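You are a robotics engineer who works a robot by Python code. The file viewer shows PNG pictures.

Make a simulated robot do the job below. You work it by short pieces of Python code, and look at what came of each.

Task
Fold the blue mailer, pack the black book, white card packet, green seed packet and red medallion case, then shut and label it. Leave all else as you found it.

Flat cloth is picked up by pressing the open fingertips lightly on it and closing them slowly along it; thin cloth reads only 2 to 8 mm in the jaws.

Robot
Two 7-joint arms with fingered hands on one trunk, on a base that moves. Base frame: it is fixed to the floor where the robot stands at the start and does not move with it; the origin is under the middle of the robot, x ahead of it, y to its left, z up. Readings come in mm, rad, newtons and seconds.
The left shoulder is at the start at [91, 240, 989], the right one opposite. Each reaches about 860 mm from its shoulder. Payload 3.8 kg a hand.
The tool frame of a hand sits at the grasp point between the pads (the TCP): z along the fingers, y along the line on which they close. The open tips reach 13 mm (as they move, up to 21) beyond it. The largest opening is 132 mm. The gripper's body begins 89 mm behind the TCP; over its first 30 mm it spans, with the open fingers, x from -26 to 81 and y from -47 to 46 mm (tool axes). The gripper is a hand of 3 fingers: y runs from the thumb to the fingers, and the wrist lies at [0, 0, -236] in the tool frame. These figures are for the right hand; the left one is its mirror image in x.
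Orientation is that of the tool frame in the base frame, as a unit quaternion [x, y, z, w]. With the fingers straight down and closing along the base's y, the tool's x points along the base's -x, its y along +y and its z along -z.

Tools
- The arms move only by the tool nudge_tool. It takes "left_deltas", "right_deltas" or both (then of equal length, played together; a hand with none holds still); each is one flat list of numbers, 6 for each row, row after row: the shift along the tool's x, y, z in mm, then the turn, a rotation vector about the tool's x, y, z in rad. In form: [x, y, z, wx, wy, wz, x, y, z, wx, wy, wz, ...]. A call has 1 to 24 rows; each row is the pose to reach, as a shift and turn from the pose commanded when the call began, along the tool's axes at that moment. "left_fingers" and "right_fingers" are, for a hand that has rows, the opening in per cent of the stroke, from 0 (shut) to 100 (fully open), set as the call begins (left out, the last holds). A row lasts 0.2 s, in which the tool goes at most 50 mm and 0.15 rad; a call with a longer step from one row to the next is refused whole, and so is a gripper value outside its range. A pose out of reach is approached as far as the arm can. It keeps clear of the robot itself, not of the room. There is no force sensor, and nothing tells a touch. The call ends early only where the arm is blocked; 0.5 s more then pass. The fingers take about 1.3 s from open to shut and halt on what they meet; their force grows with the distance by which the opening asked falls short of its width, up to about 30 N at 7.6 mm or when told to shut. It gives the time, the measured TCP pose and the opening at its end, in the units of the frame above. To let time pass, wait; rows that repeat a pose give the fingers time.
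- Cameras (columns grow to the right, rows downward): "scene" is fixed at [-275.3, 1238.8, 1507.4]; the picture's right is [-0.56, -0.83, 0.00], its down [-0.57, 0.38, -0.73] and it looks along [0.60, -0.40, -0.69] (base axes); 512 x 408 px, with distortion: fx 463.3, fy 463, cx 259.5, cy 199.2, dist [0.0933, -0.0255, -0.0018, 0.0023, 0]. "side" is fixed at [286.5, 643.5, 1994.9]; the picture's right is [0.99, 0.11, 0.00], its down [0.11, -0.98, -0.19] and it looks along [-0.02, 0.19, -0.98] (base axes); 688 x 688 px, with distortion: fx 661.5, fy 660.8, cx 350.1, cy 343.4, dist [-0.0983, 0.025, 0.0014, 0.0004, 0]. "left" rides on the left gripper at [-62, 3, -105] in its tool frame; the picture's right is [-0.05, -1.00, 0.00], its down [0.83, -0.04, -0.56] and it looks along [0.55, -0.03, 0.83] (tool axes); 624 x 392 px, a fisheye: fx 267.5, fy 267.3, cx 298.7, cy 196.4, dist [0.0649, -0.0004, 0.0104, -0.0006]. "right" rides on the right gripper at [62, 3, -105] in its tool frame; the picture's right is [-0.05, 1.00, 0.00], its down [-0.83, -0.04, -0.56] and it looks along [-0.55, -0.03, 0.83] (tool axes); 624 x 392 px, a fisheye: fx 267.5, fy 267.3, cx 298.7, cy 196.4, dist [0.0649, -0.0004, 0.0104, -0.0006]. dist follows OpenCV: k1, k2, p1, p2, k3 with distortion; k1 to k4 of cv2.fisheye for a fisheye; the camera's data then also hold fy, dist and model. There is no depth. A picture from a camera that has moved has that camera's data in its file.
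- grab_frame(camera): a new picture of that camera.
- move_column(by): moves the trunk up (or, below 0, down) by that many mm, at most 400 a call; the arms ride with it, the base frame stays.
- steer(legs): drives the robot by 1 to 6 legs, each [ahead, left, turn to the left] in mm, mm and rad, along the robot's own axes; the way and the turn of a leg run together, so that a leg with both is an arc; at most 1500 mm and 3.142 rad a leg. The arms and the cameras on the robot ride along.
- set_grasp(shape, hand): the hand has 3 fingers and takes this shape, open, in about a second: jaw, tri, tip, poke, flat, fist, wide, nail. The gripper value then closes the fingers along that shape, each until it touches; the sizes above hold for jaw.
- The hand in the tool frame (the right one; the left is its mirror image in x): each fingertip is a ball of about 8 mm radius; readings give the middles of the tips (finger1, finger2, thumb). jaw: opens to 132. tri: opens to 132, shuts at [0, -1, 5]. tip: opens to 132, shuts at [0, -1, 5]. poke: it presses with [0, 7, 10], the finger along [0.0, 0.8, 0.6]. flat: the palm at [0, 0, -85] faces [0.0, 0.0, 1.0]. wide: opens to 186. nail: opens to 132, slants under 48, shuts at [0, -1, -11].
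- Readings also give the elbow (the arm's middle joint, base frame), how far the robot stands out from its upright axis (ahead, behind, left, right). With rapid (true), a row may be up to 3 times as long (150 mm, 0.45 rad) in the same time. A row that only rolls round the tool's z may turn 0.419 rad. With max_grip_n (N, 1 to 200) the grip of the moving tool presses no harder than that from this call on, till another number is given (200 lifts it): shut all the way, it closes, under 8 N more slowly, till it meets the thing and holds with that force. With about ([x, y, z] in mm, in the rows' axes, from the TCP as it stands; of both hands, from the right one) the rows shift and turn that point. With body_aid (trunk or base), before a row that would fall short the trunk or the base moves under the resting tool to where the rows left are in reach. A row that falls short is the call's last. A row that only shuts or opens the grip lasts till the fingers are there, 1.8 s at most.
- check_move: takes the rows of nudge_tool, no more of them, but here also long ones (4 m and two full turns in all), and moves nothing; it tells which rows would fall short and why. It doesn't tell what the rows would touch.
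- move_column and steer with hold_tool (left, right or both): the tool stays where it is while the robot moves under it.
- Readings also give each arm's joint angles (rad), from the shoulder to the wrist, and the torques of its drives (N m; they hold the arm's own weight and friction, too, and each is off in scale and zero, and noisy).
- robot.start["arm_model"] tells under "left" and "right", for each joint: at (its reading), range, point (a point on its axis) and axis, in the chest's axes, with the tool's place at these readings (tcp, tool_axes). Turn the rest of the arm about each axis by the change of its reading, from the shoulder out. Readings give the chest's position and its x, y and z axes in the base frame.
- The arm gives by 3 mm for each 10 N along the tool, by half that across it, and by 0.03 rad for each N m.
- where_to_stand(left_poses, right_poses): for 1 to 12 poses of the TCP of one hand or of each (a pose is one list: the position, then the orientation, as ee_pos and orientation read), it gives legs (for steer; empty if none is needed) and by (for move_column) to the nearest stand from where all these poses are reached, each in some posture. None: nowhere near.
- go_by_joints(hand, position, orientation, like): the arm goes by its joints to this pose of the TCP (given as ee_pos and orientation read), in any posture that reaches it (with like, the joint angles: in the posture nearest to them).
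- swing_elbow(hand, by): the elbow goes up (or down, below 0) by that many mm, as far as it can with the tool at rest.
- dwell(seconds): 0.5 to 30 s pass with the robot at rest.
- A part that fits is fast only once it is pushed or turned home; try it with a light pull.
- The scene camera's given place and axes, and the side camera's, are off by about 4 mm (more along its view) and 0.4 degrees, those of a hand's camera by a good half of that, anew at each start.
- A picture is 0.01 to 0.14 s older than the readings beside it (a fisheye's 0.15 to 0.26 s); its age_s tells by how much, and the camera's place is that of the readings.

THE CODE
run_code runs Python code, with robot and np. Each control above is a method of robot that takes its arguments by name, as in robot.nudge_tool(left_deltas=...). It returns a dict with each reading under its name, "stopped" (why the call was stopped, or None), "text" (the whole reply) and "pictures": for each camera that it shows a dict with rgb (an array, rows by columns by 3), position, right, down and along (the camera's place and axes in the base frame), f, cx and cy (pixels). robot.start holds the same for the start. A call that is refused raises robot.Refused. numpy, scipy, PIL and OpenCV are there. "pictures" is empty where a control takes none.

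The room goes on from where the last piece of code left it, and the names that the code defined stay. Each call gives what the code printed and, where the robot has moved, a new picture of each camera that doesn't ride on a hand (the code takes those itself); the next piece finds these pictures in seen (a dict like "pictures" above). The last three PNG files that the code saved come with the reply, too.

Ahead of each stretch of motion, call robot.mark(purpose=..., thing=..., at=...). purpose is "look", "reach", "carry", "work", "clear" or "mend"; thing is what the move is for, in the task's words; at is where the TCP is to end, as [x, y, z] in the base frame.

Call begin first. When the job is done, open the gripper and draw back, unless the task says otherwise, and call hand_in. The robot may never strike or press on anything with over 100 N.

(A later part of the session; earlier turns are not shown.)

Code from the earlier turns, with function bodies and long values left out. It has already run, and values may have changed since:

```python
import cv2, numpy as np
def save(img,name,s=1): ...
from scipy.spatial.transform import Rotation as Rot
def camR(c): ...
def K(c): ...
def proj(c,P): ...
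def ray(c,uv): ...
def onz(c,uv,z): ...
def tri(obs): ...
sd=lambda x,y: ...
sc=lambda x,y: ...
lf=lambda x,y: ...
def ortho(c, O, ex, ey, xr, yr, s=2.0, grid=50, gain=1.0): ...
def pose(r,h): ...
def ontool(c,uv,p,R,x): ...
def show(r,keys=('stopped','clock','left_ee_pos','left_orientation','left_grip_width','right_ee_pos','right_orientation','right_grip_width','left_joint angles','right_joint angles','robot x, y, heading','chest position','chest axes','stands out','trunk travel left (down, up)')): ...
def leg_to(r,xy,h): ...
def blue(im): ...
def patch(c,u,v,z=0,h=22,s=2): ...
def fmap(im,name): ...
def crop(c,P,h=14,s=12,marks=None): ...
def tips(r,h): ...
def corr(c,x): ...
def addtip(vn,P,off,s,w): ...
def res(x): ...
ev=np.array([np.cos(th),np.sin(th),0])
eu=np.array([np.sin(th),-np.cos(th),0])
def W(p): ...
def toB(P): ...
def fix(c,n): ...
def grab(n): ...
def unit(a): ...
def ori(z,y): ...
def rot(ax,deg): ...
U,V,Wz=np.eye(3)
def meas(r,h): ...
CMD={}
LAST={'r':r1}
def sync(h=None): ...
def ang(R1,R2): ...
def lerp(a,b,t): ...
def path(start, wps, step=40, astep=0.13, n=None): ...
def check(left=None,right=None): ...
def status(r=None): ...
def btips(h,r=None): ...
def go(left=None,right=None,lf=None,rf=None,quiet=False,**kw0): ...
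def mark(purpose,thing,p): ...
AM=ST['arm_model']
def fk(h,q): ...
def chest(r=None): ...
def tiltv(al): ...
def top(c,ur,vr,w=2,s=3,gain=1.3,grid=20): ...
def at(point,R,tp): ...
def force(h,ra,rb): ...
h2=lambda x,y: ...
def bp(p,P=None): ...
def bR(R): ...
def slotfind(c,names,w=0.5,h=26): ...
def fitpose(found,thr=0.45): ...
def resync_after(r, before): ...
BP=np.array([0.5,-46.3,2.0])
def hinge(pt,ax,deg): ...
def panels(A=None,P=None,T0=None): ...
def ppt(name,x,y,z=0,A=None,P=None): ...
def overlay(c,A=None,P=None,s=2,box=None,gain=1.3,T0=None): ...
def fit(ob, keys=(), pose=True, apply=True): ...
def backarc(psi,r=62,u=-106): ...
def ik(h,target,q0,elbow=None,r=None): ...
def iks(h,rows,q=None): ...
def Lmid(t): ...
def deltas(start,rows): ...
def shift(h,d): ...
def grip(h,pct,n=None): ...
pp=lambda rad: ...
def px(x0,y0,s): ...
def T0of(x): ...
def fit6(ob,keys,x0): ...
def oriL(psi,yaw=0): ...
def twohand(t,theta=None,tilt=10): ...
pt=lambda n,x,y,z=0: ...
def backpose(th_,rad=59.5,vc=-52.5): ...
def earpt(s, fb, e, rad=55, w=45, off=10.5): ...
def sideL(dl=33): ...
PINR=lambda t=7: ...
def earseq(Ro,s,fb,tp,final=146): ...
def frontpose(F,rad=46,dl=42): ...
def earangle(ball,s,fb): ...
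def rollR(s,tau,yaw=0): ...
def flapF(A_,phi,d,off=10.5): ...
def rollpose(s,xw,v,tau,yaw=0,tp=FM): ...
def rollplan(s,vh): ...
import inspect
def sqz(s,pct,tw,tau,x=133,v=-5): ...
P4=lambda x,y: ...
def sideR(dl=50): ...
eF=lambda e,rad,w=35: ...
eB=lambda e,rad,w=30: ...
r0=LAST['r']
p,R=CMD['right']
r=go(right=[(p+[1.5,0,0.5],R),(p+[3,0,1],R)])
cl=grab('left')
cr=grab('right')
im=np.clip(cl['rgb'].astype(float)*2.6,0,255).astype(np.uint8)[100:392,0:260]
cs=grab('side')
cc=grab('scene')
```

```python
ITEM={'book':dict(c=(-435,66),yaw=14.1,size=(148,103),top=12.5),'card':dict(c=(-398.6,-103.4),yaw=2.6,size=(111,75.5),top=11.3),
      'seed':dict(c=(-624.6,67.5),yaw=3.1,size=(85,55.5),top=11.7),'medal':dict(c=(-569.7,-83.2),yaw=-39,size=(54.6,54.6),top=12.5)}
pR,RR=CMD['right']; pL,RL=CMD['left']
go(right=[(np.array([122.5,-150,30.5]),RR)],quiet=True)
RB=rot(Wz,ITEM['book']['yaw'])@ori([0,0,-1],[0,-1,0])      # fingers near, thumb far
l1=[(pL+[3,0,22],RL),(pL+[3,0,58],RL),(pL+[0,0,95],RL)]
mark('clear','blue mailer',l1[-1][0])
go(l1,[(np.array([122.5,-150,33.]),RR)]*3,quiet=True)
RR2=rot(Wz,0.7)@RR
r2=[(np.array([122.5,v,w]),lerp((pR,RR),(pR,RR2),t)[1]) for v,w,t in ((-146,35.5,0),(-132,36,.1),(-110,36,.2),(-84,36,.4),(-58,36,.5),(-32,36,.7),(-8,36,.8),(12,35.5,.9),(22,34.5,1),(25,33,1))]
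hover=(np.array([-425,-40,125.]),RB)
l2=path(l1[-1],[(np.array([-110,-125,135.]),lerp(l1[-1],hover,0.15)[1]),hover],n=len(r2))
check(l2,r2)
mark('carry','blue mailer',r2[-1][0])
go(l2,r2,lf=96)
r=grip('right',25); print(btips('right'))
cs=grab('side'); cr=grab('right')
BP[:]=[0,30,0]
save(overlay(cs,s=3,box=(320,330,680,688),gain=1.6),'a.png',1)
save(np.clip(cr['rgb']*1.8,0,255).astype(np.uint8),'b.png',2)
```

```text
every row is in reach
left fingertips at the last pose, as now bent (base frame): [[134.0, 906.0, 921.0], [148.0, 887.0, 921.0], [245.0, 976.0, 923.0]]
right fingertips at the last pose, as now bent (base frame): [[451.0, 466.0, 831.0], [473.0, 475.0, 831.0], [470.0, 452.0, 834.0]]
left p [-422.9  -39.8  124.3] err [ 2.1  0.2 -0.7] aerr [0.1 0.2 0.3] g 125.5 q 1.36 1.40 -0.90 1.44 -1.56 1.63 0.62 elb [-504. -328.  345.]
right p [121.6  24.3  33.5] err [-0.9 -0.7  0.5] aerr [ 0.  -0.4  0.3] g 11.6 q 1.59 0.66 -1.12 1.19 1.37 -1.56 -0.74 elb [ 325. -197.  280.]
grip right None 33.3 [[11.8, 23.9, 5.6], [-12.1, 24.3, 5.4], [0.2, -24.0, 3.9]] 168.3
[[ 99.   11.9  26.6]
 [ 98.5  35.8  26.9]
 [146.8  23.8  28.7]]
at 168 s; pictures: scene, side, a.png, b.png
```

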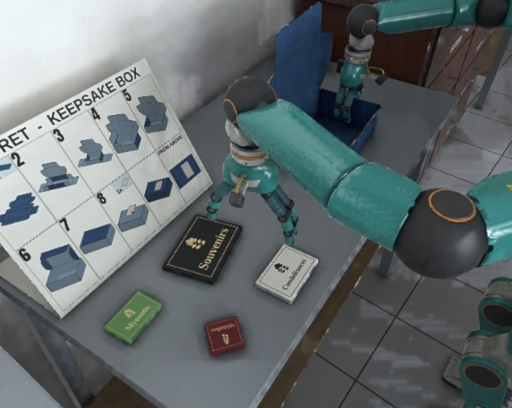

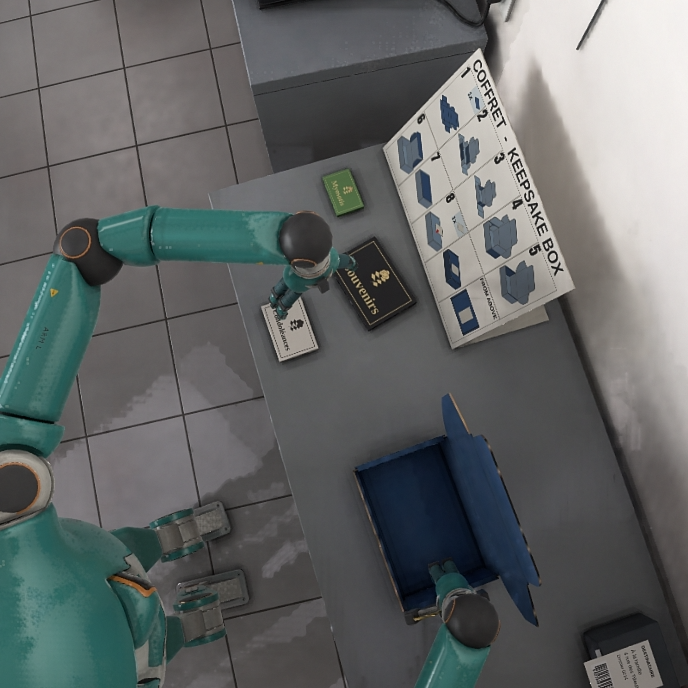

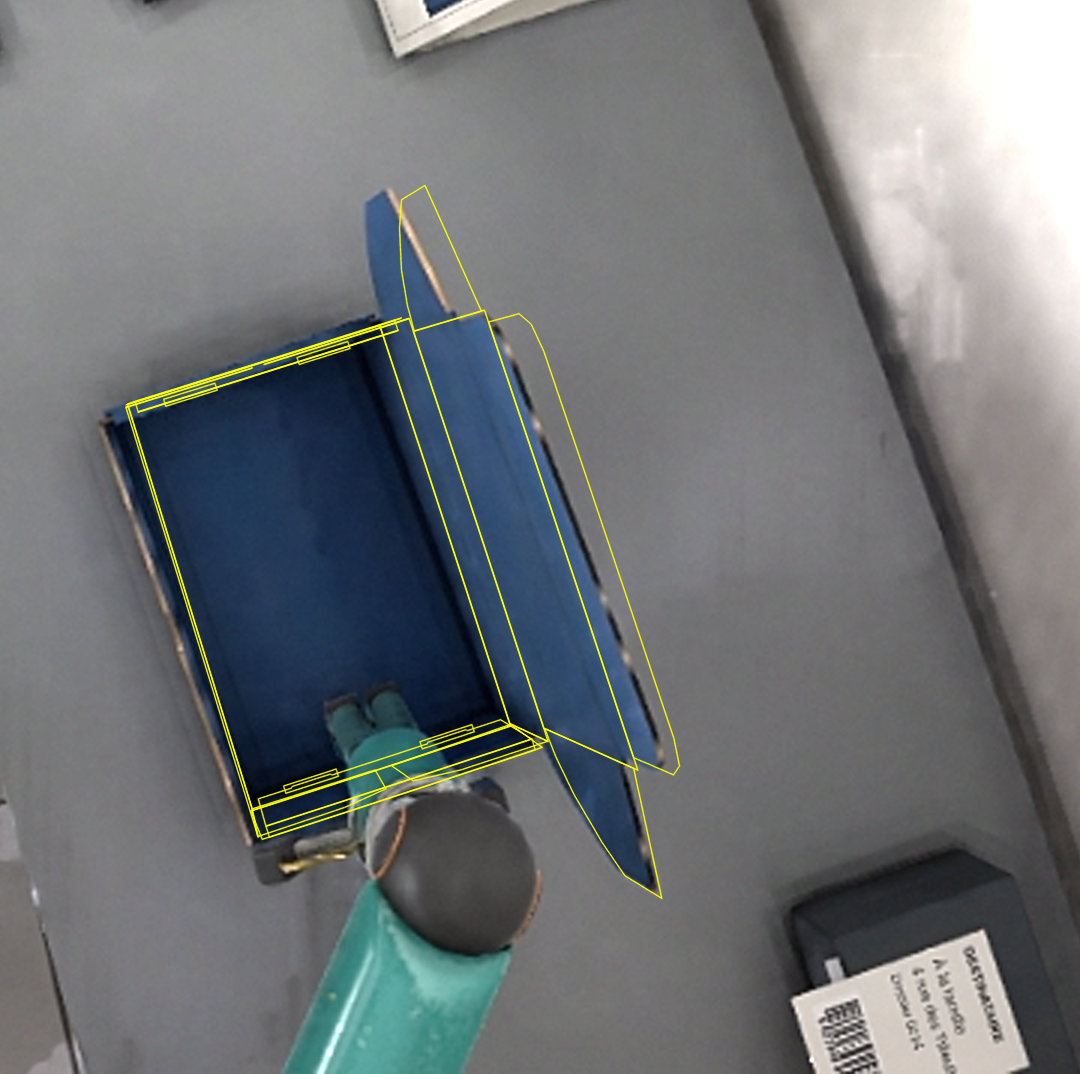

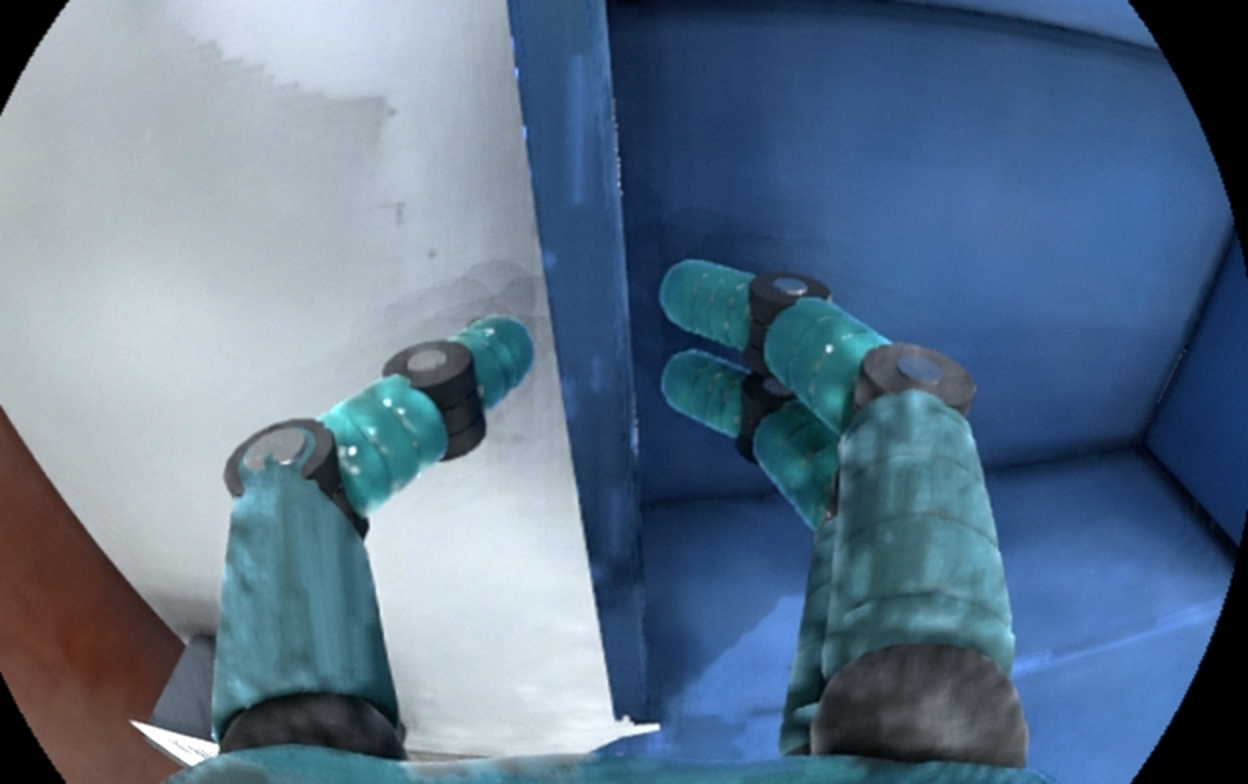

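```python
a2=px(320,330,3)
fit([(cs,a2(101,424),'F',-120.5,-157.5),(cs,a2(250,843),'F',120.5,-157.5),(cs,a2(388,190),'dL',-181,281),(cs,a2(653,888),'dR',181,281),(cs,a2(374,317),'oL',-202,80),(cs,a2(118,406),'oL',-202,-80),(cs,a2(492,711),'base',115,78)],('F','Bk'))
save(overlay(cs,s=3,box=(320,330,680,688),gain=1.6),'a.png',1)
save(overlay(cr,s=2,gain=1.6),'b.png',1)
save(overlay(grab('scene'),s=4,box=(230,0,430,190),gain=1.6),'c.png',1)
```

```text
pose [-1.1 22.8  2.2] {'F': 85.6, 'Bk': 86.9} res mm [-0.  -3.1 -0.9  0.3  0.9 -1.7 -0.8  1.5  2.6 -0.  -5.3  3.9  3.5 -1.2]
at 168 s; pictures: a.png, b.png, c.png
```

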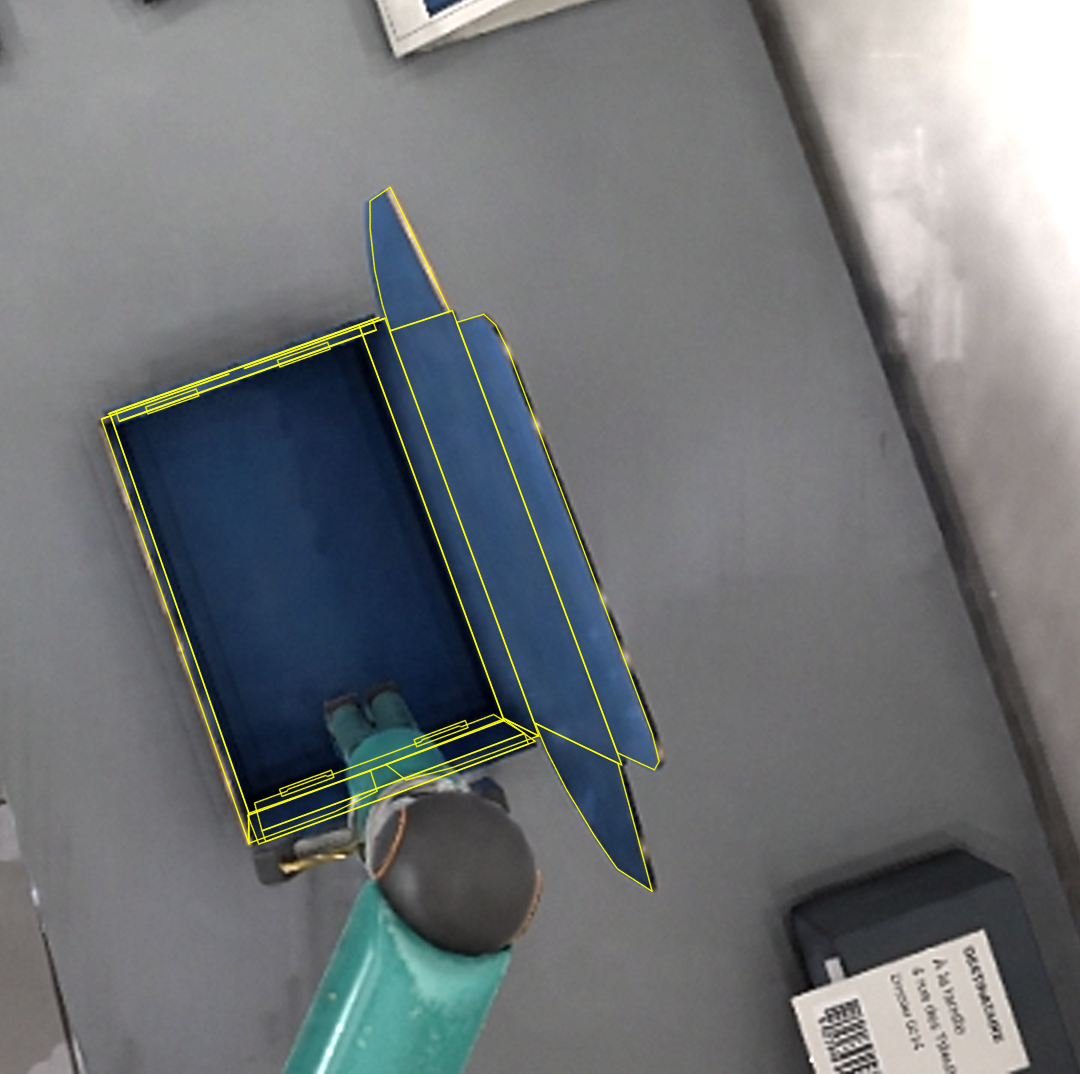

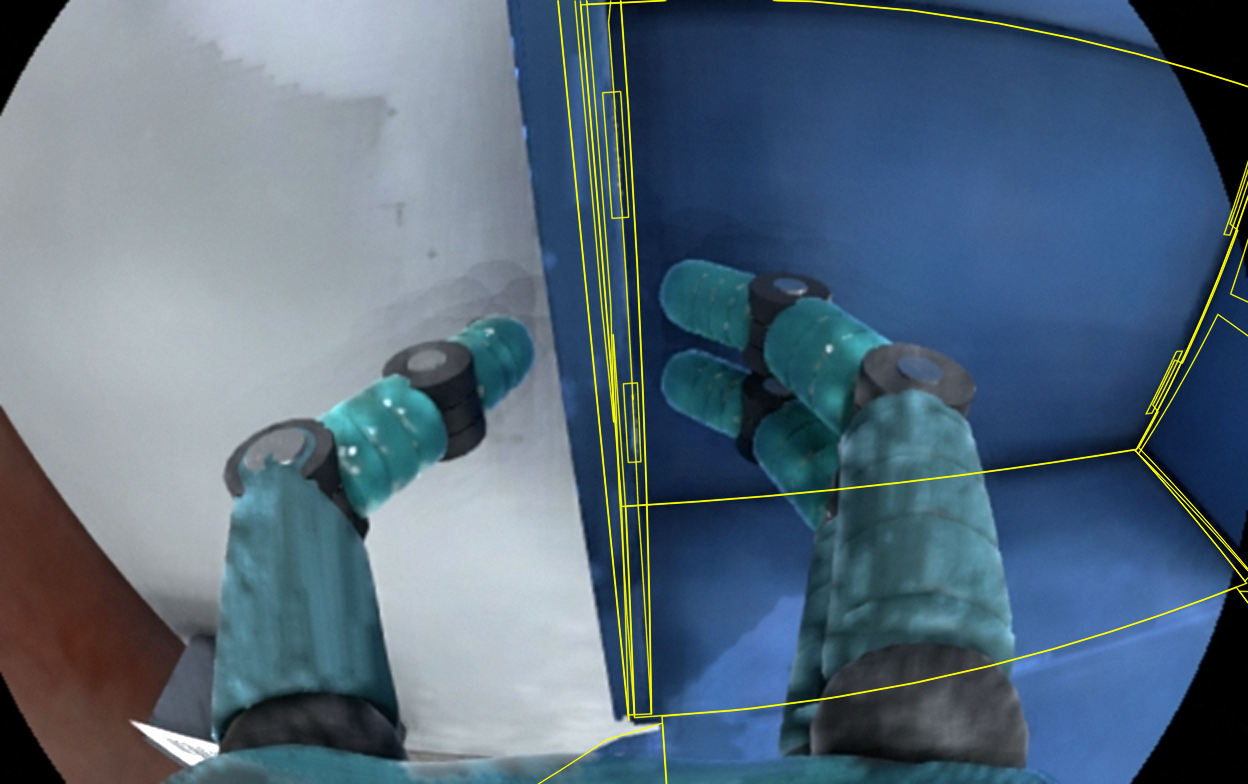

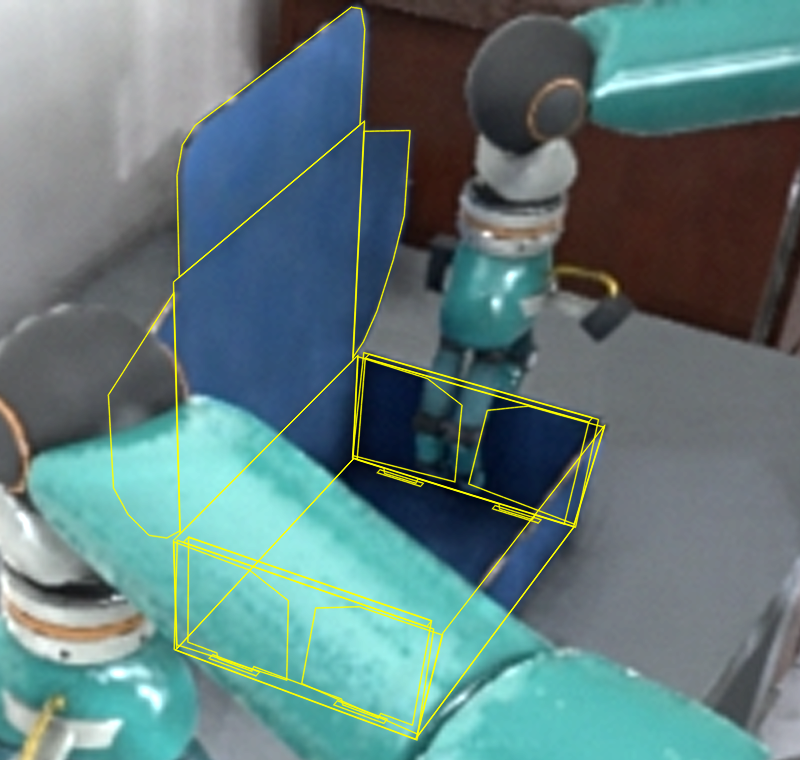

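```python
print('toes',toB(onz(cs,(231,520),20)),toB(onz(cs,(247,590),20)))
for z in (500,900,1100): print(z,'chest',toB(onz(cs,(166,610),z)))
print('shin',toB(onz(cs,(205,612),150)),toB(onz(cs,(205,612),400)))
BP[0]=0
def P7(p,R): return list(map(float,W(p)))+list(map(float,Rot.from_matrix(np.c_[eu,ev,[0,0,1]]@R).as_quat()))
def RI(n,yaw=0): return rot(Wz,ITEM[n]['yaw']+yaw)@ori([0,0,-1],[0,-1,0])
poses=[P7([*ITEM[n]['c'],12],RI(n)) for n in ITEM]+[P7([*ITEM['seed']['c'],80],RI('seed')),P7([0,23,110],ori([0,0,-1],[0,-1,0])),P7([75,23,15],ori([0,0,-1],[0,-1,0]))]
print(robot.where_to_stand(left_poses=poses)['text'] if False else robot.where_to_stand(left_poses=[x for x in poses])['text'])
```

```text
toes [ -82.  -450.1 -782. ] [ 122.2 -459.4 -782. ]
500 chest [  55.1 -547.6 -302. ]
900 chest [   8.9 -419.7   98. ]
1100 chest [ -14.1 -355.8  298. ]
shin [ 129.9 -558.7 -652. ] [  96.4 -492.4 -402. ]
legs: [[225.0, 75.0, 0.0]]
by: 0.0
at 168 s; pictures: scene, side
```

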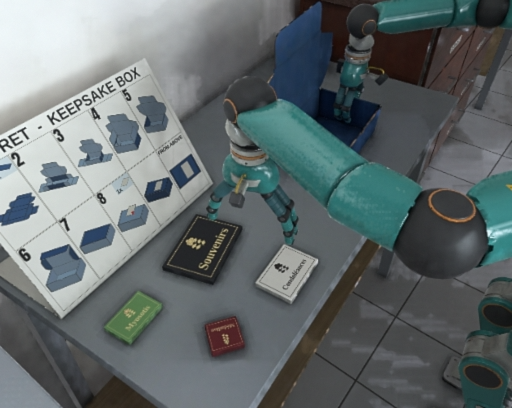

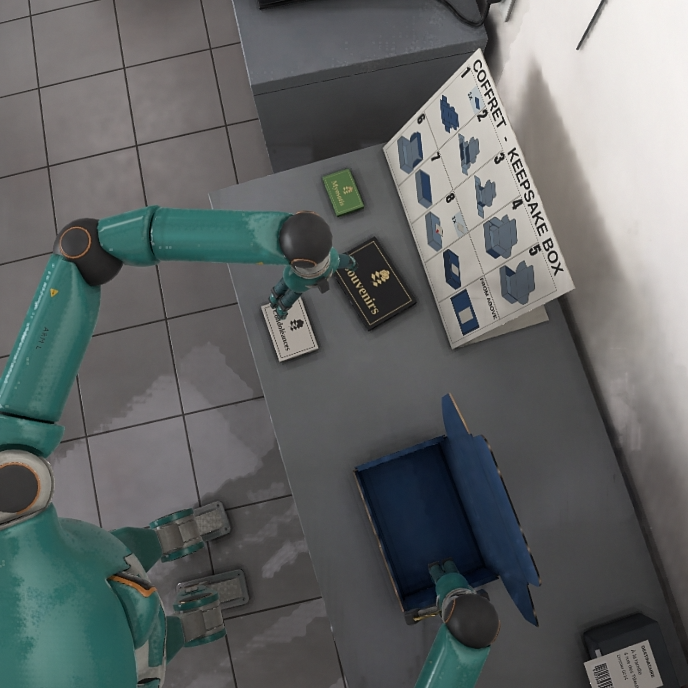

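```python
print(np.round(AM['left']['range'],2).tolist(), np.round(AM['right']['range'],2).tolist())
q0=LAST['r']['left_joint angles']
def tiltR(R,ax,deg): return rot(ax,deg)@R
for sh in [(0,100),(-40,110),(-60,120),(-30,140)]:
    print('shift',sh)
    D=np.array([sh[0],sh[1],0])
    for name,p,R in [('book',[*ITEM['book']['c'],12],RI('book')),('book up',[*ITEM['book']['c'],100],RI('book')),('seed',[*ITEM['seed']['c'],12],RI('seed')),('seed up',[*ITEM['seed']['c'],50],RI('seed')),
                     ('seed t15',[*ITEM['seed']['c'],12],rot(V,15)@RI('seed')),('seedU t20',[*ITEM['seed']['c'],12],rot(U,20)@RI('seed',90)),('box',[0,23,115],ori([0,0,-1],[0,-1,0])),('boxR',[75,23,110],ori([0,0,-1],[0,-1,0])),('stop',[0,115,45],ori([0,0,-1],[-1,0,0]))]:
        q,e,el=ik('left',(np.array(p)-D,R),q0); print('  %-10s'%name,' '.join('%.2f'%a for a in q),'err %.1f'%e,np.round(el+D))
```

```text
[[-1.15, 2.97], [-0.4, 2.57], [-2.57, 2.57], [0.03, 2.51], [-2.86, 2.86], [-2.01, 2.01], [-3.0, 3.0]] [[-1.15, 2.97], [-0.4, 2.57], [-2.57, 2.57], [0.03, 2.51], [-2.86, 2.86], [-2.01, 2.01], [-3.0, 3.0]]
shift (0, 100)
  book       1.22 1.30 -0.98 1.34 -1.63 1.41 0.55 err 0.0 [-495. -223.  298.]
  book up    1.33 1.38 -0.92 1.38 -1.58 1.58 0.56 err 0.0 [-500. -226.  334.]
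  seed       1.37 1.11 -1.00 0.29 -1.59 1.43 -0.48 err 0.2 [-448. -171.  290.]
  seed up    1.39 1.20 -0.99 0.44 -1.60 1.49 -0.41 err 0.1 [-466. -185.  310.]
  seed t15   1.26 1.29 -1.07 0.87 -1.77 1.33 -0.03 err 0.0 [-491. -216.  300.]
  seedU t20  0.94 1.49 -0.86 1.05 -1.37 0.97 1.36 err 0.0 [-532. -288.  309.]
  box        1.75 0.60 -1.15 1.54 -1.64 1.67 1.30 err 0.0 [-277.  -85.  324.]
  boxR       1.82 0.39 -1.18 1.33 -1.66 1.65 1.31 err 0.0 [-204.  -83.  326.]
  stop       1.74 0.42 -1.23 1.01 -1.70 1.52 -0.63 err 0.0 [-222.  -84.  299.]
shift (-40, 110)
  book       1.22 1.30 -0.98 1.47 -1.66 1.42 0.69 err 0.0 [-535. -212.  296.]
  book up    1.33 1.37 -0.92 1.51 -1.58 1.58 0.70 err 0.0 [-539. -214.  333.]
  seed       1.21 1.30 -0.96 0.84 -1.56 1.41 -0.15 err 0.0 [-536. -214.  297.]
  seed up    1.25 1.35 -0.95 0.88 -1.56 1.47 -0.13 err 0.0 [-541. -218.  315.]
  seed t15   1.22 1.36 -1.05 1.12 -1.79 1.36 0.15 err 0.0 [-544. -223.  307.]
  seedU t20  0.91 1.57 -0.89 1.28 -1.42 0.89 1.56 err 0.0 [-579. -294.  326.]
  box        1.79 0.50 -1.17 1.48 -1.64 1.66 1.35 err 0.0 [-282.  -72.  326.]
  boxR       1.86 0.28 -1.19 1.23 -1.66 1.64 1.33 err 0.0 [-206.  -78.  329.]
  stop       1.77 0.32 -1.24 0.94 -1.70 1.52 -0.60 err 0.0 [-229.  -77.  300.]
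shift (-60, 120)
  book       1.21 1.30 -0.98 1.55 -1.67 1.42 0.77 err 0.0 [-556. -203.  296.]
  book up    1.33 1.37 -0.91 1.59 -1.58 1.58 0.78 err 0.0 [-560. -206.  333.]
  seed       1.16 1.36 -0.94 1.01 -1.55 1.39 -0.04 err 0.0 [-568. -221.  302.]
  seed up    1.20 1.41 -0.93 1.05 -1.54 1.46 -0.03 err 0.0 [-572. -225.  320.]
  seed t15   1.19 1.39 -1.04 1.24 -1.80 1.37 0.24 err 0.0 [-570. -223.  310.]
  seedU t20  0.89 1.61 -0.91 1.40 -1.45 0.85 1.66 err 0.0 [-602. -293.  337.]
  box        1.80 0.45 -1.18 1.47 -1.64 1.66 1.38 err 0.0 [-286.  -62.  326.]
  boxR       1.88 0.22 -1.20 1.19 -1.66 1.64 1.35 err 0.0 [-208.  -72.  330.]
  stop       1.78 0.28 -1.25 0.93 -1.70 1.52 -0.56 err 0.0 [-235.  -69.  300.]
shift (-30, 140)
  book       1.14 1.39 -0.95 1.59 -1.64 1.38 0.72 err 0.0 [-542. -207.  306.]
  book up    1.26 1.47 -0.89 1.63 -1.54 1.55 0.72 err 0.0 [-546. -212.  342.]
  seed       1.10 1.41 -0.93 0.99 -1.51 1.37 -0.11 err 0.0 [-547. -215.  306.]
  seed up    1.15 1.46 -0.91 1.03 -1.50 1.44 -0.10 err 0.0 [-550. -220.  324.]
  seed t15   1.13 1.45 -1.02 1.24 -1.77 1.33 0.18 err 0.0 [-550. -221.  317.]
  seedU t20  0.86 1.67 -0.96 1.37 -1.32 0.80 1.53 err 0.0 [-575. -285.  350.]
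  box        1.76 0.55 -1.16 1.64 -1.63 1.67 1.45 err 0.0 [-290.  -43.  323.]
  boxR       1.84 0.33 -1.19 1.40 -1.65 1.65 1.44 err 0.0 [-216.  -45.  326.]
  stop       1.73 0.42 -1.25 1.17 -1.71 1.53 -0.47 err 0.0 [-252.  -45.  297.]
at 168 s; pictures: none, as the robot has not moved
```

```python
pR,RR=CMD['right']
park=(np.array([285,-20,215.]),ori(-U-Wz*np.tan(np.radians(58)),-V))
r1=[(pR+[0,0,25],RR),(pR+[1,0,58],RR)]
r1+=path(r1[-1],[(pR+[14,-4,95],lerp((pR,RR),park,0.1)[1]),park],step=40,astep=0.145)
check(right=r1)
mark('clear','blue mailer',park[0])
go(right=r1)
mark('reach','black book',[*ITEM['book']['c'],125])
r=robot.steer(legs=[[110,30,0]]); LAST['r']=r; print(r['stopped'],r['robot x, y, heading']); sync(); status()
cl=grab('left'); cs=grab('side')
save(cl['rgb'],'a.png',2)
save(top(cl,(-700,-320),(-170,160),w=12.5,s=3,gain=1.2,grid=20),'b.png',1)
```

```text
every row is in reach
right fingertips at the last pose, as now bent (base frame): [[470.0, 276.0, 1006.0], [462.0, 295.0, 1019.0], [510.0, 304.0, 1013.0]]
left p [-422.6  -39.6  123.9] err [ 2.4  0.4 -1.1] aerr [0.1 0.2 0.3] g 125.5 q 1.38 1.41 -0.92 1.45 -1.55 1.62 0.62 elb [-503. -330.  346.]
right p [284.5 -18.3 214.5] err [-0.5  1.7 -0.5] aerr [0.2 0.1 0.1] g 33.6 q 1.40 1.26 -0.65 1.36 1.97 -1.64 -2.66 elb [ 490. -294.  328.]
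None [-40.0, 401.6, 0.402]
left p [-451.3   68.1  124.4] err [0. 0. 0.] aerr [0. 0. 0.] g 125.5 q 1.38 1.41 -0.92 1.45 -1.55 1.62 0.62 elb [-531. -217.  345.]
right p [255.6  87.7 214.6] err [0. 0. 0.] aerr [0. 0. 0.] g 33.6 q 1.40 1.26 -0.66 1.36 1.97 -1.64 -2.66 elb [ 461. -187.  329.]
at 173 s; pictures: scene, side, a.png, b.png
```

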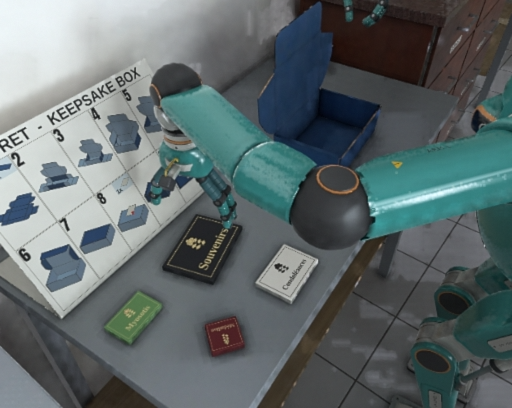

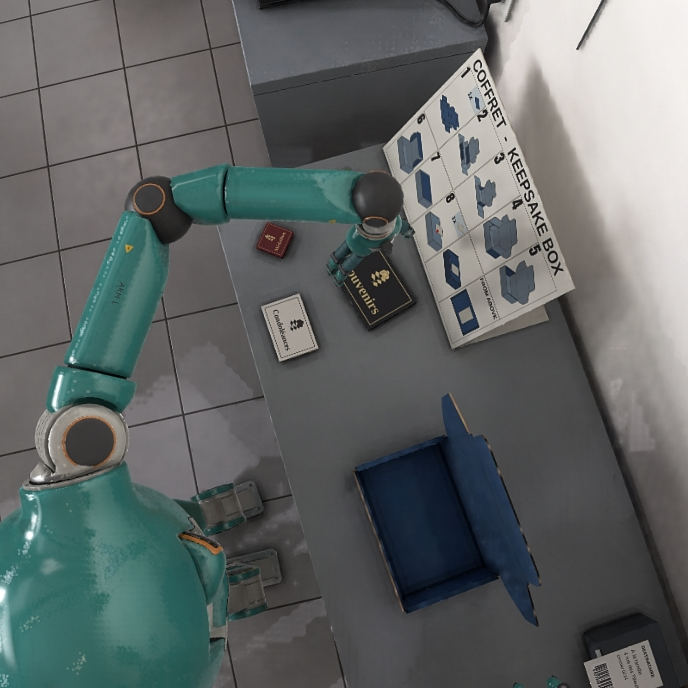

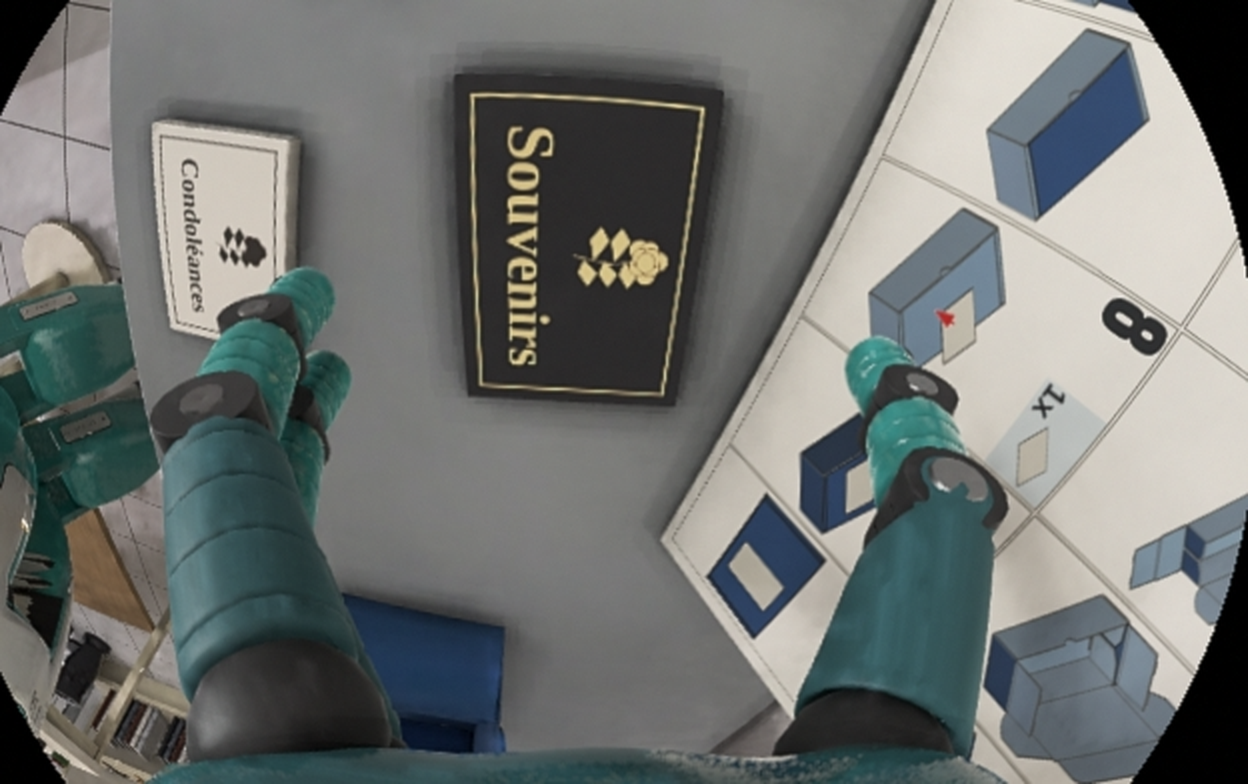

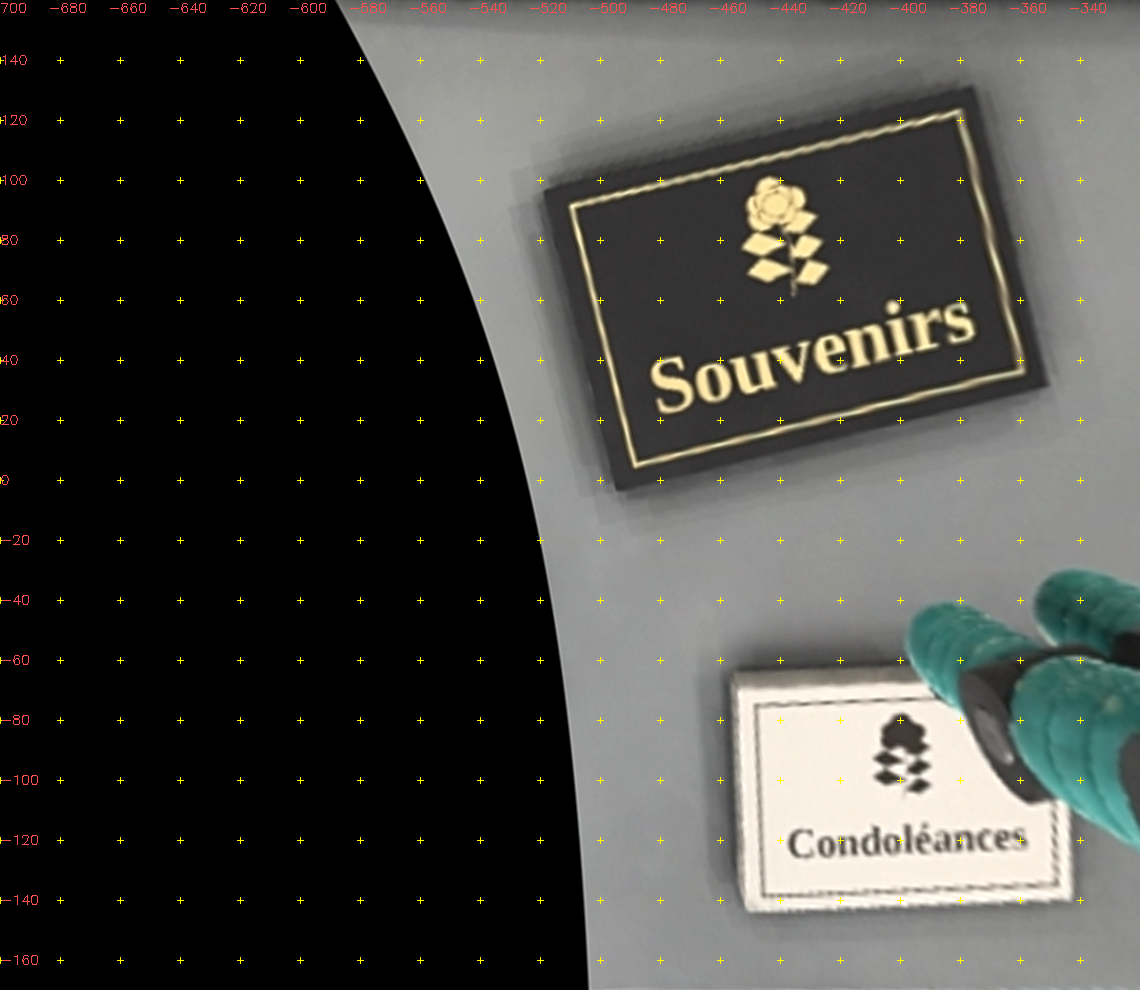

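```python
pl,Rl=meas(LAST['r'],'left')
def toolplane(c,uv,x0,pose):
    o=toB(c['position']); d=toB(c['position']+np.ravel(ray(c,uv))*100)-o
    o=pose[1].T@(o-pose[0]); d=pose[1].T@d; t=(x0-o[0])/d[0]; return o+t*d
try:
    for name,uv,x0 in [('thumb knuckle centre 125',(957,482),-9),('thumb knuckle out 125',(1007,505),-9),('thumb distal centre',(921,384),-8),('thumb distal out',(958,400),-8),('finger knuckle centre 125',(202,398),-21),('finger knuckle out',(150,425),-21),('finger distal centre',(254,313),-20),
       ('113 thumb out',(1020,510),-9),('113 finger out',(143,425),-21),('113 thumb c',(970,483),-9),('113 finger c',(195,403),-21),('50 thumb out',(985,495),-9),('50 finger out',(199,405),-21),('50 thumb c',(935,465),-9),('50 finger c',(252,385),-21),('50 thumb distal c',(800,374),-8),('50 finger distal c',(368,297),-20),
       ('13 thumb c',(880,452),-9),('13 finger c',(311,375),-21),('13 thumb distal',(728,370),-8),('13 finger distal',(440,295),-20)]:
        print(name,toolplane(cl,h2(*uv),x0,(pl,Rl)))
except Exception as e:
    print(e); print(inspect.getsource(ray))
```

```text
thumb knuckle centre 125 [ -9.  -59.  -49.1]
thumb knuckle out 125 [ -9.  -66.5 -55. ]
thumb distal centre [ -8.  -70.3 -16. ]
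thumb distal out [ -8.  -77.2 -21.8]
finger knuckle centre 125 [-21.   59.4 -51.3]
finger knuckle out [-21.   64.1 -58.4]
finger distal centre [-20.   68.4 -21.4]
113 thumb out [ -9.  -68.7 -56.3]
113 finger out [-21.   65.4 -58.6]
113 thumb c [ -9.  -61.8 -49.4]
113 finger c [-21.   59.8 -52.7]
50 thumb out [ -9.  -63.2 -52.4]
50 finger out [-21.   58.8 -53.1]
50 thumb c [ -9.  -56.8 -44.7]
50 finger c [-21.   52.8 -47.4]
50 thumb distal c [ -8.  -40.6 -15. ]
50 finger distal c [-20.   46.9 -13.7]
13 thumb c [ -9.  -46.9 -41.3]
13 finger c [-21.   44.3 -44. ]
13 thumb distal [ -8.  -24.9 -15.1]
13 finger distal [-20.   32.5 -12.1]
at 173 s; pictures: none, as the robot has not moved
```

```python
ITEM['book'].update(c=(-434.8,64.8),yaw=13.8)
RB=RI('book'); g=np.array([*ITEM['book']['c'],12.])
rows=path(CMD['left'],[(g+[0,0,62],RB),(g+[0,0,14],RB)],step=30)+[(g+[0,0,4],RB),(g,RB)]
mark('reach','black book',g)
go(rows)
r=grip('left',0,20); status(); print(btips('left'))
cl=grab('left'); save(cl['rgb'],'a.png',2)
```

```text
left p [-435.2   65.2   12.6] err [-0.4  0.4  0.6] aerr [0.2 0.1 0.1] g 125.5 q 1.22 1.32 -0.98 1.46 -1.64 1.41 0.66 elb [-528. -217.  297.]
right p [255.3  88.3 214.3] err [-0.3  0.7 -0.3] aerr [-0.  -0.  -0.1] g 33.6 q 1.40 1.26 -0.66 1.36 1.97 -1.64 -2.66 elb [ 461. -187.  329.]
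grip left None 95.6 [[-11.9, 55.2, 4.9], [12.1, 55.2, 5.5], [-0.3, -61.3, 3.4]] 177.4
left p [-435.3   65.3   12.5] err [-0.5  0.5  0.5] aerr [0.2 0.1 0.1] g 95.6 q 1.22 1.32 -0.98 1.46 -1.64 1.41 0.66 elb [-528. -217.  297.]
right p [256.   88.5 214.6] err [0.5 0.9 0. ] aerr [-0.  -0.  -0.1] g 33.6 q 1.40 1.26 -0.66 1.36 1.97 -1.64 -2.66 elb [ 461. -187.  329.]
[[-433.6    8.9    7.4]
 [-410.3   14.7    6.8]
 [-450.4  124.7    9.3]]
at 177 s; pictures: scene, side, a.png
```

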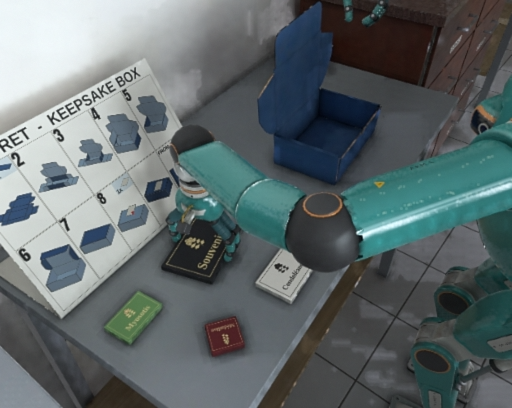

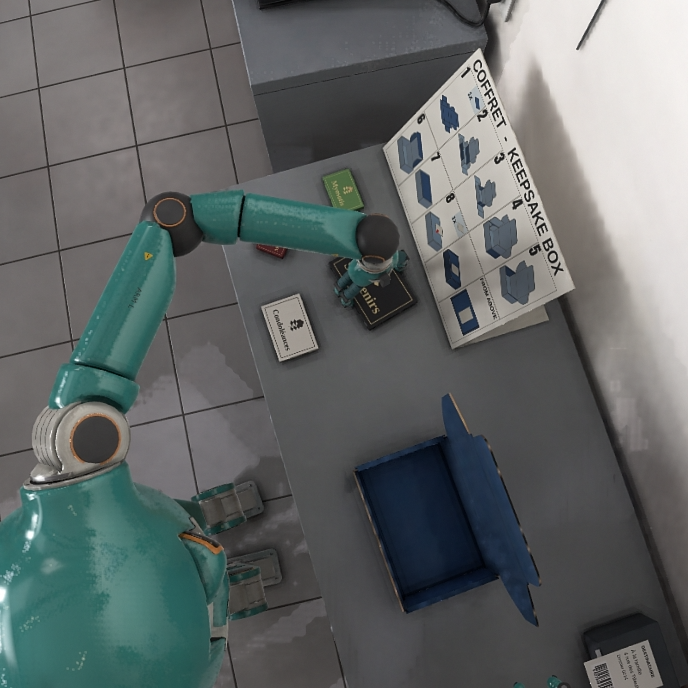

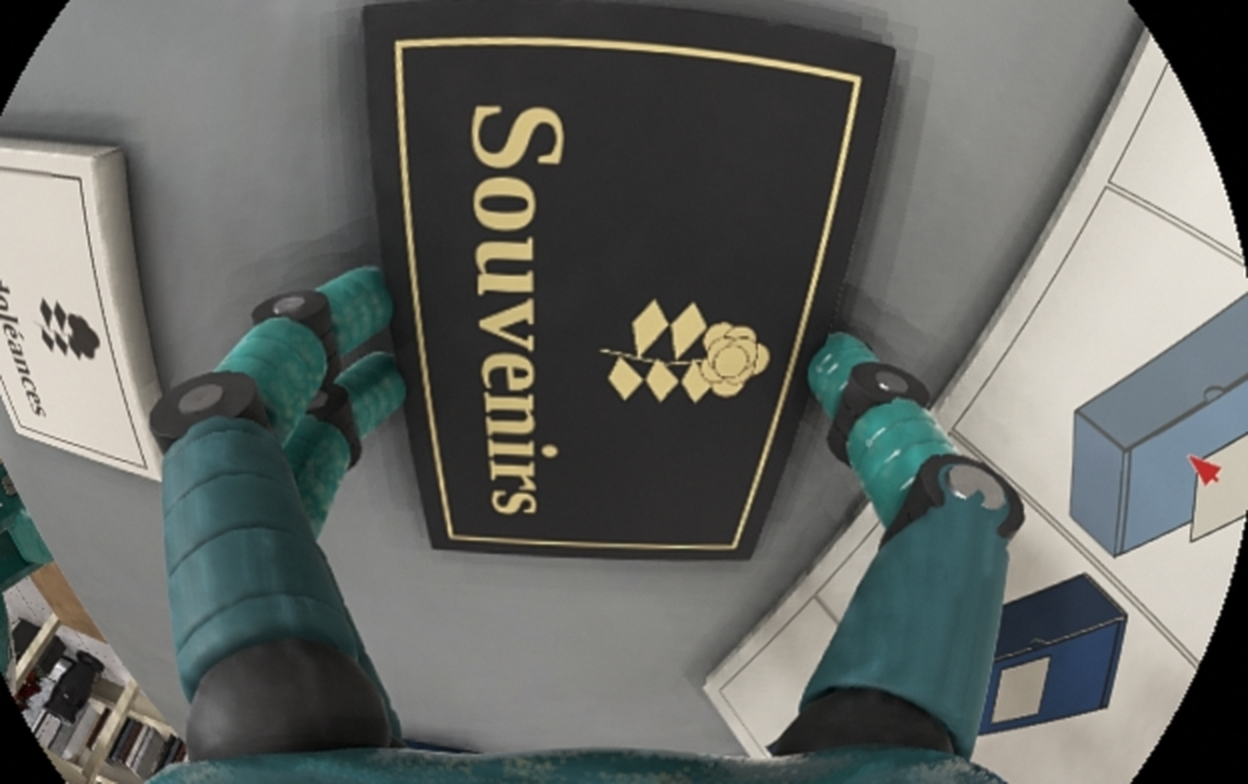

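```python
p,R=CMD['left']
RD=bR(ori([0,0,-1],[0,-1,0]))
above=bp([-31,-3,106])
mid=lambda t: lerp((p,R),(p,RD),t)[1]
rows=[(p+[0,0,7],R),(p+[0,-1,22],R)]
rows+=path(rows[-1],[(np.array([-418,45,68.]),mid(.15)),(np.array([-360,14,108.]),mid(.45)),(np.array([-280,2,120.]),mid(.8)),(np.array([-110,6,120.]),RD),(above+[-14,-2,6],RD)],step=42)+[(above,RD)]
mark('carry','black book',bp([-31,-2,15.5]))
go(rows); print(LAST['r']['left_fingertips'])
cl=grab('left'); cs=grab('side')
save(overlay(cl,s=2,gain=1.4),'a.png',1)
save(overlay(cs,s=3,box=(320,330,680,688),gain=1.6),'b.png',1)
```

```text
left p [-33.1  21.9 106.4] err [-2.2  3.3  0.4] aerr [-0.1  0.1 -0.1] g 18.3 q 1.69 0.61 -1.09 1.61 -1.69 1.72 1.37 elb [-312.  -79.  303.]
right p [255.7  88.5 214.7] err [0.1 0.8 0.1] aerr [0. 0. 0.] g 33.6 q 1.40 1.26 -0.65 1.36 1.97 -1.64 -2.66 elb [ 457. -184.  327.]
[[-12.0, 12.2, 4.6], [11.5, 11.0, 4.8], [-0.2, -24.0, 3.8]]
at 181 s; pictures: scene, side, a.png, b.png
```

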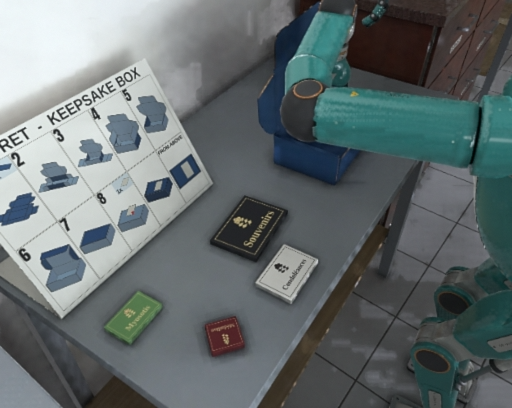

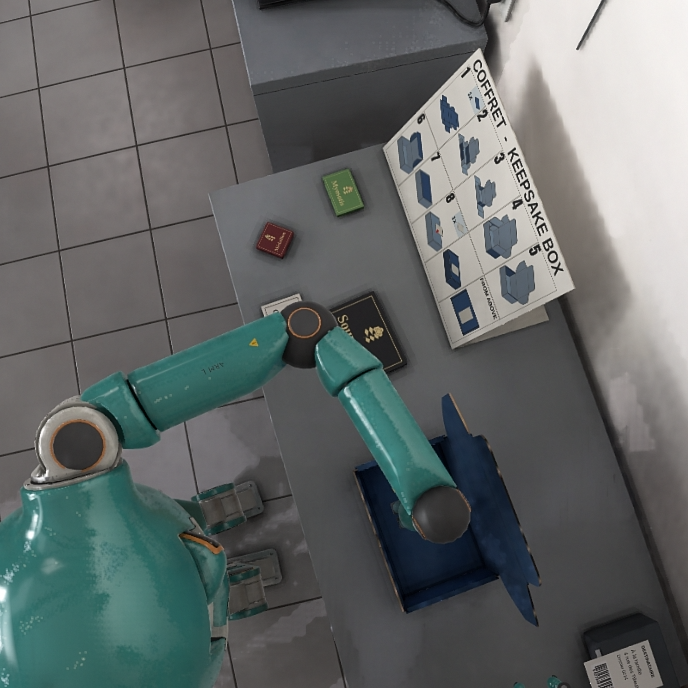

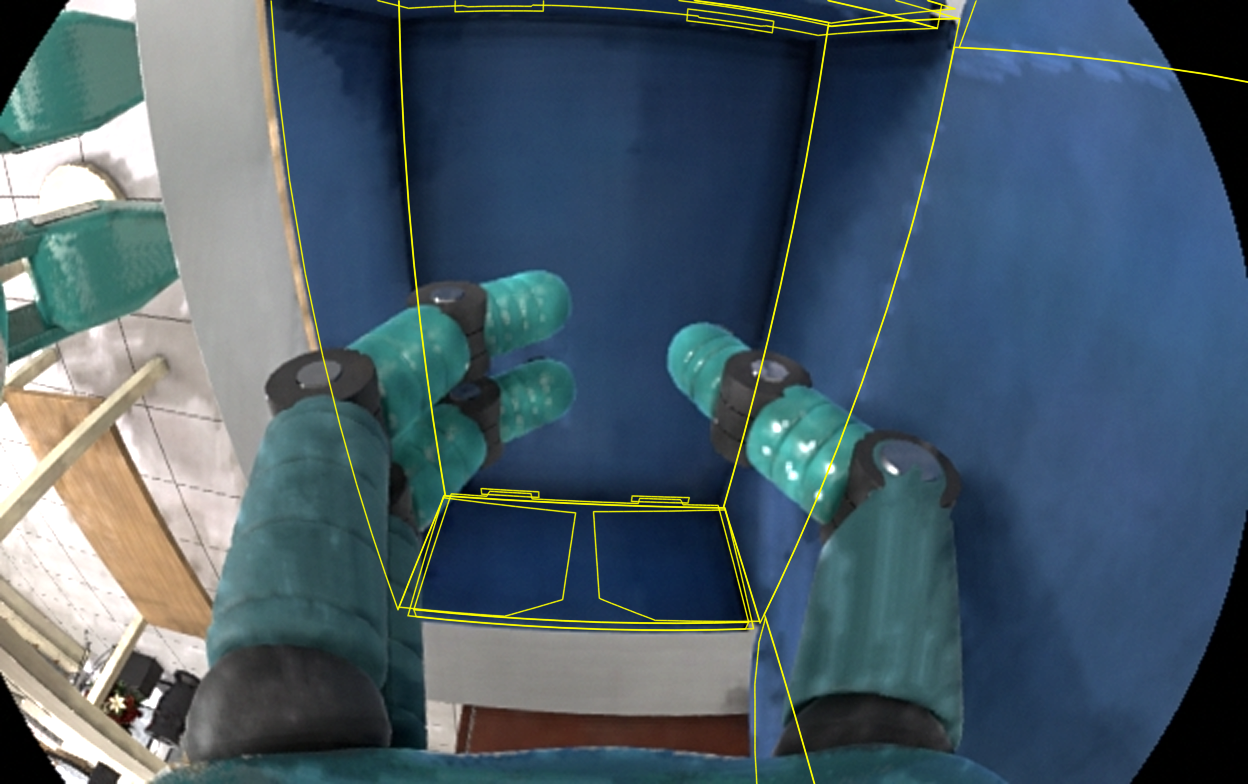

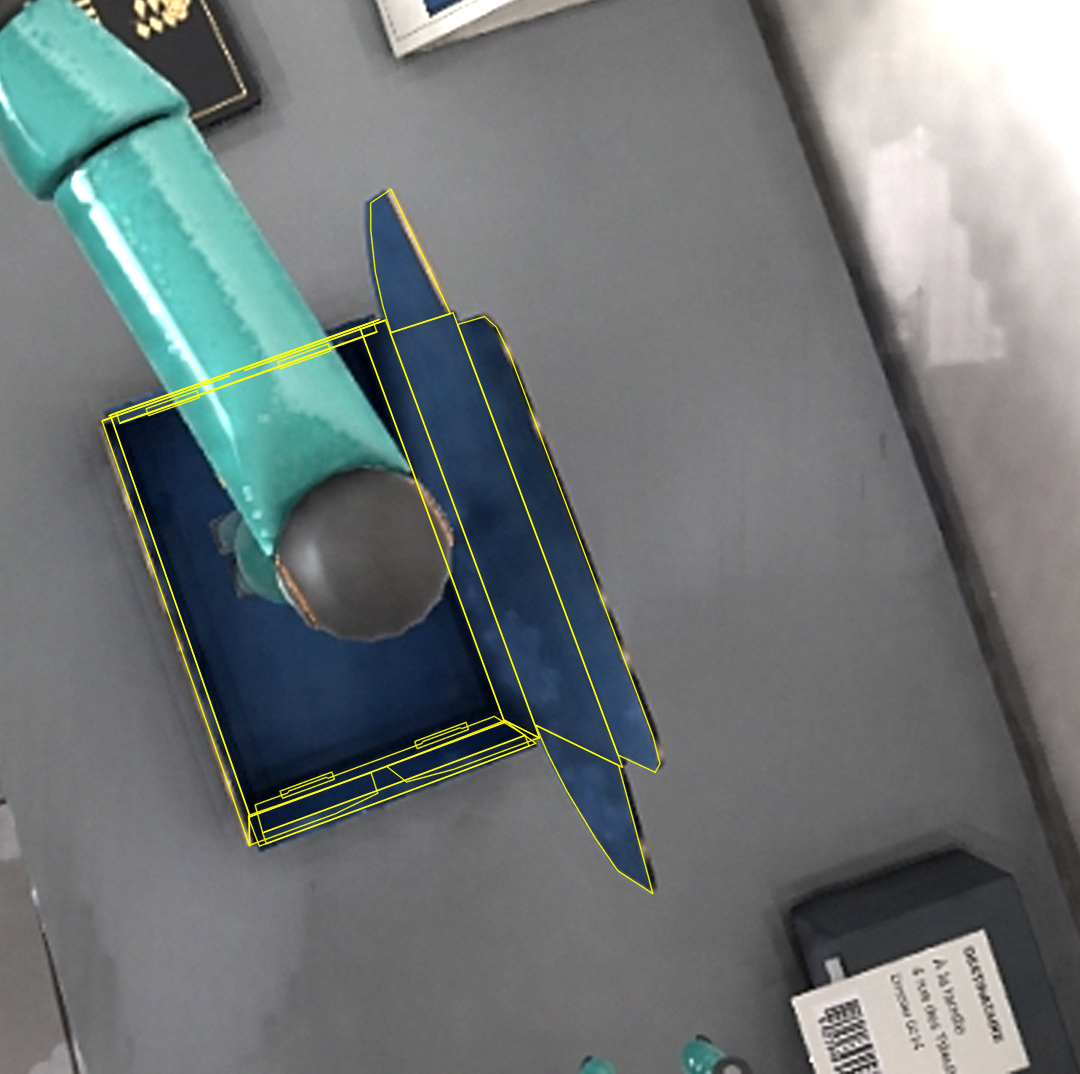

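```python
cs=grab('side'); cc=grab('scene')
save(top(cs,(-520,-200),(-170,140),w=12.5,s=3,gain=1.3,grid=20),'a.png',1)
save(top(cc,(-520,-200),(-170,140),w=12.5,s=3,gain=1.3,grid=20),'b.png',1)
im=np.clip(cc['rgb'][180:310,195:335]*1.6,0,255).astype(np.uint8); save(im,'c.png',7)
```

```text
at 181 s; pictures: a.png, b.png, c.png
```

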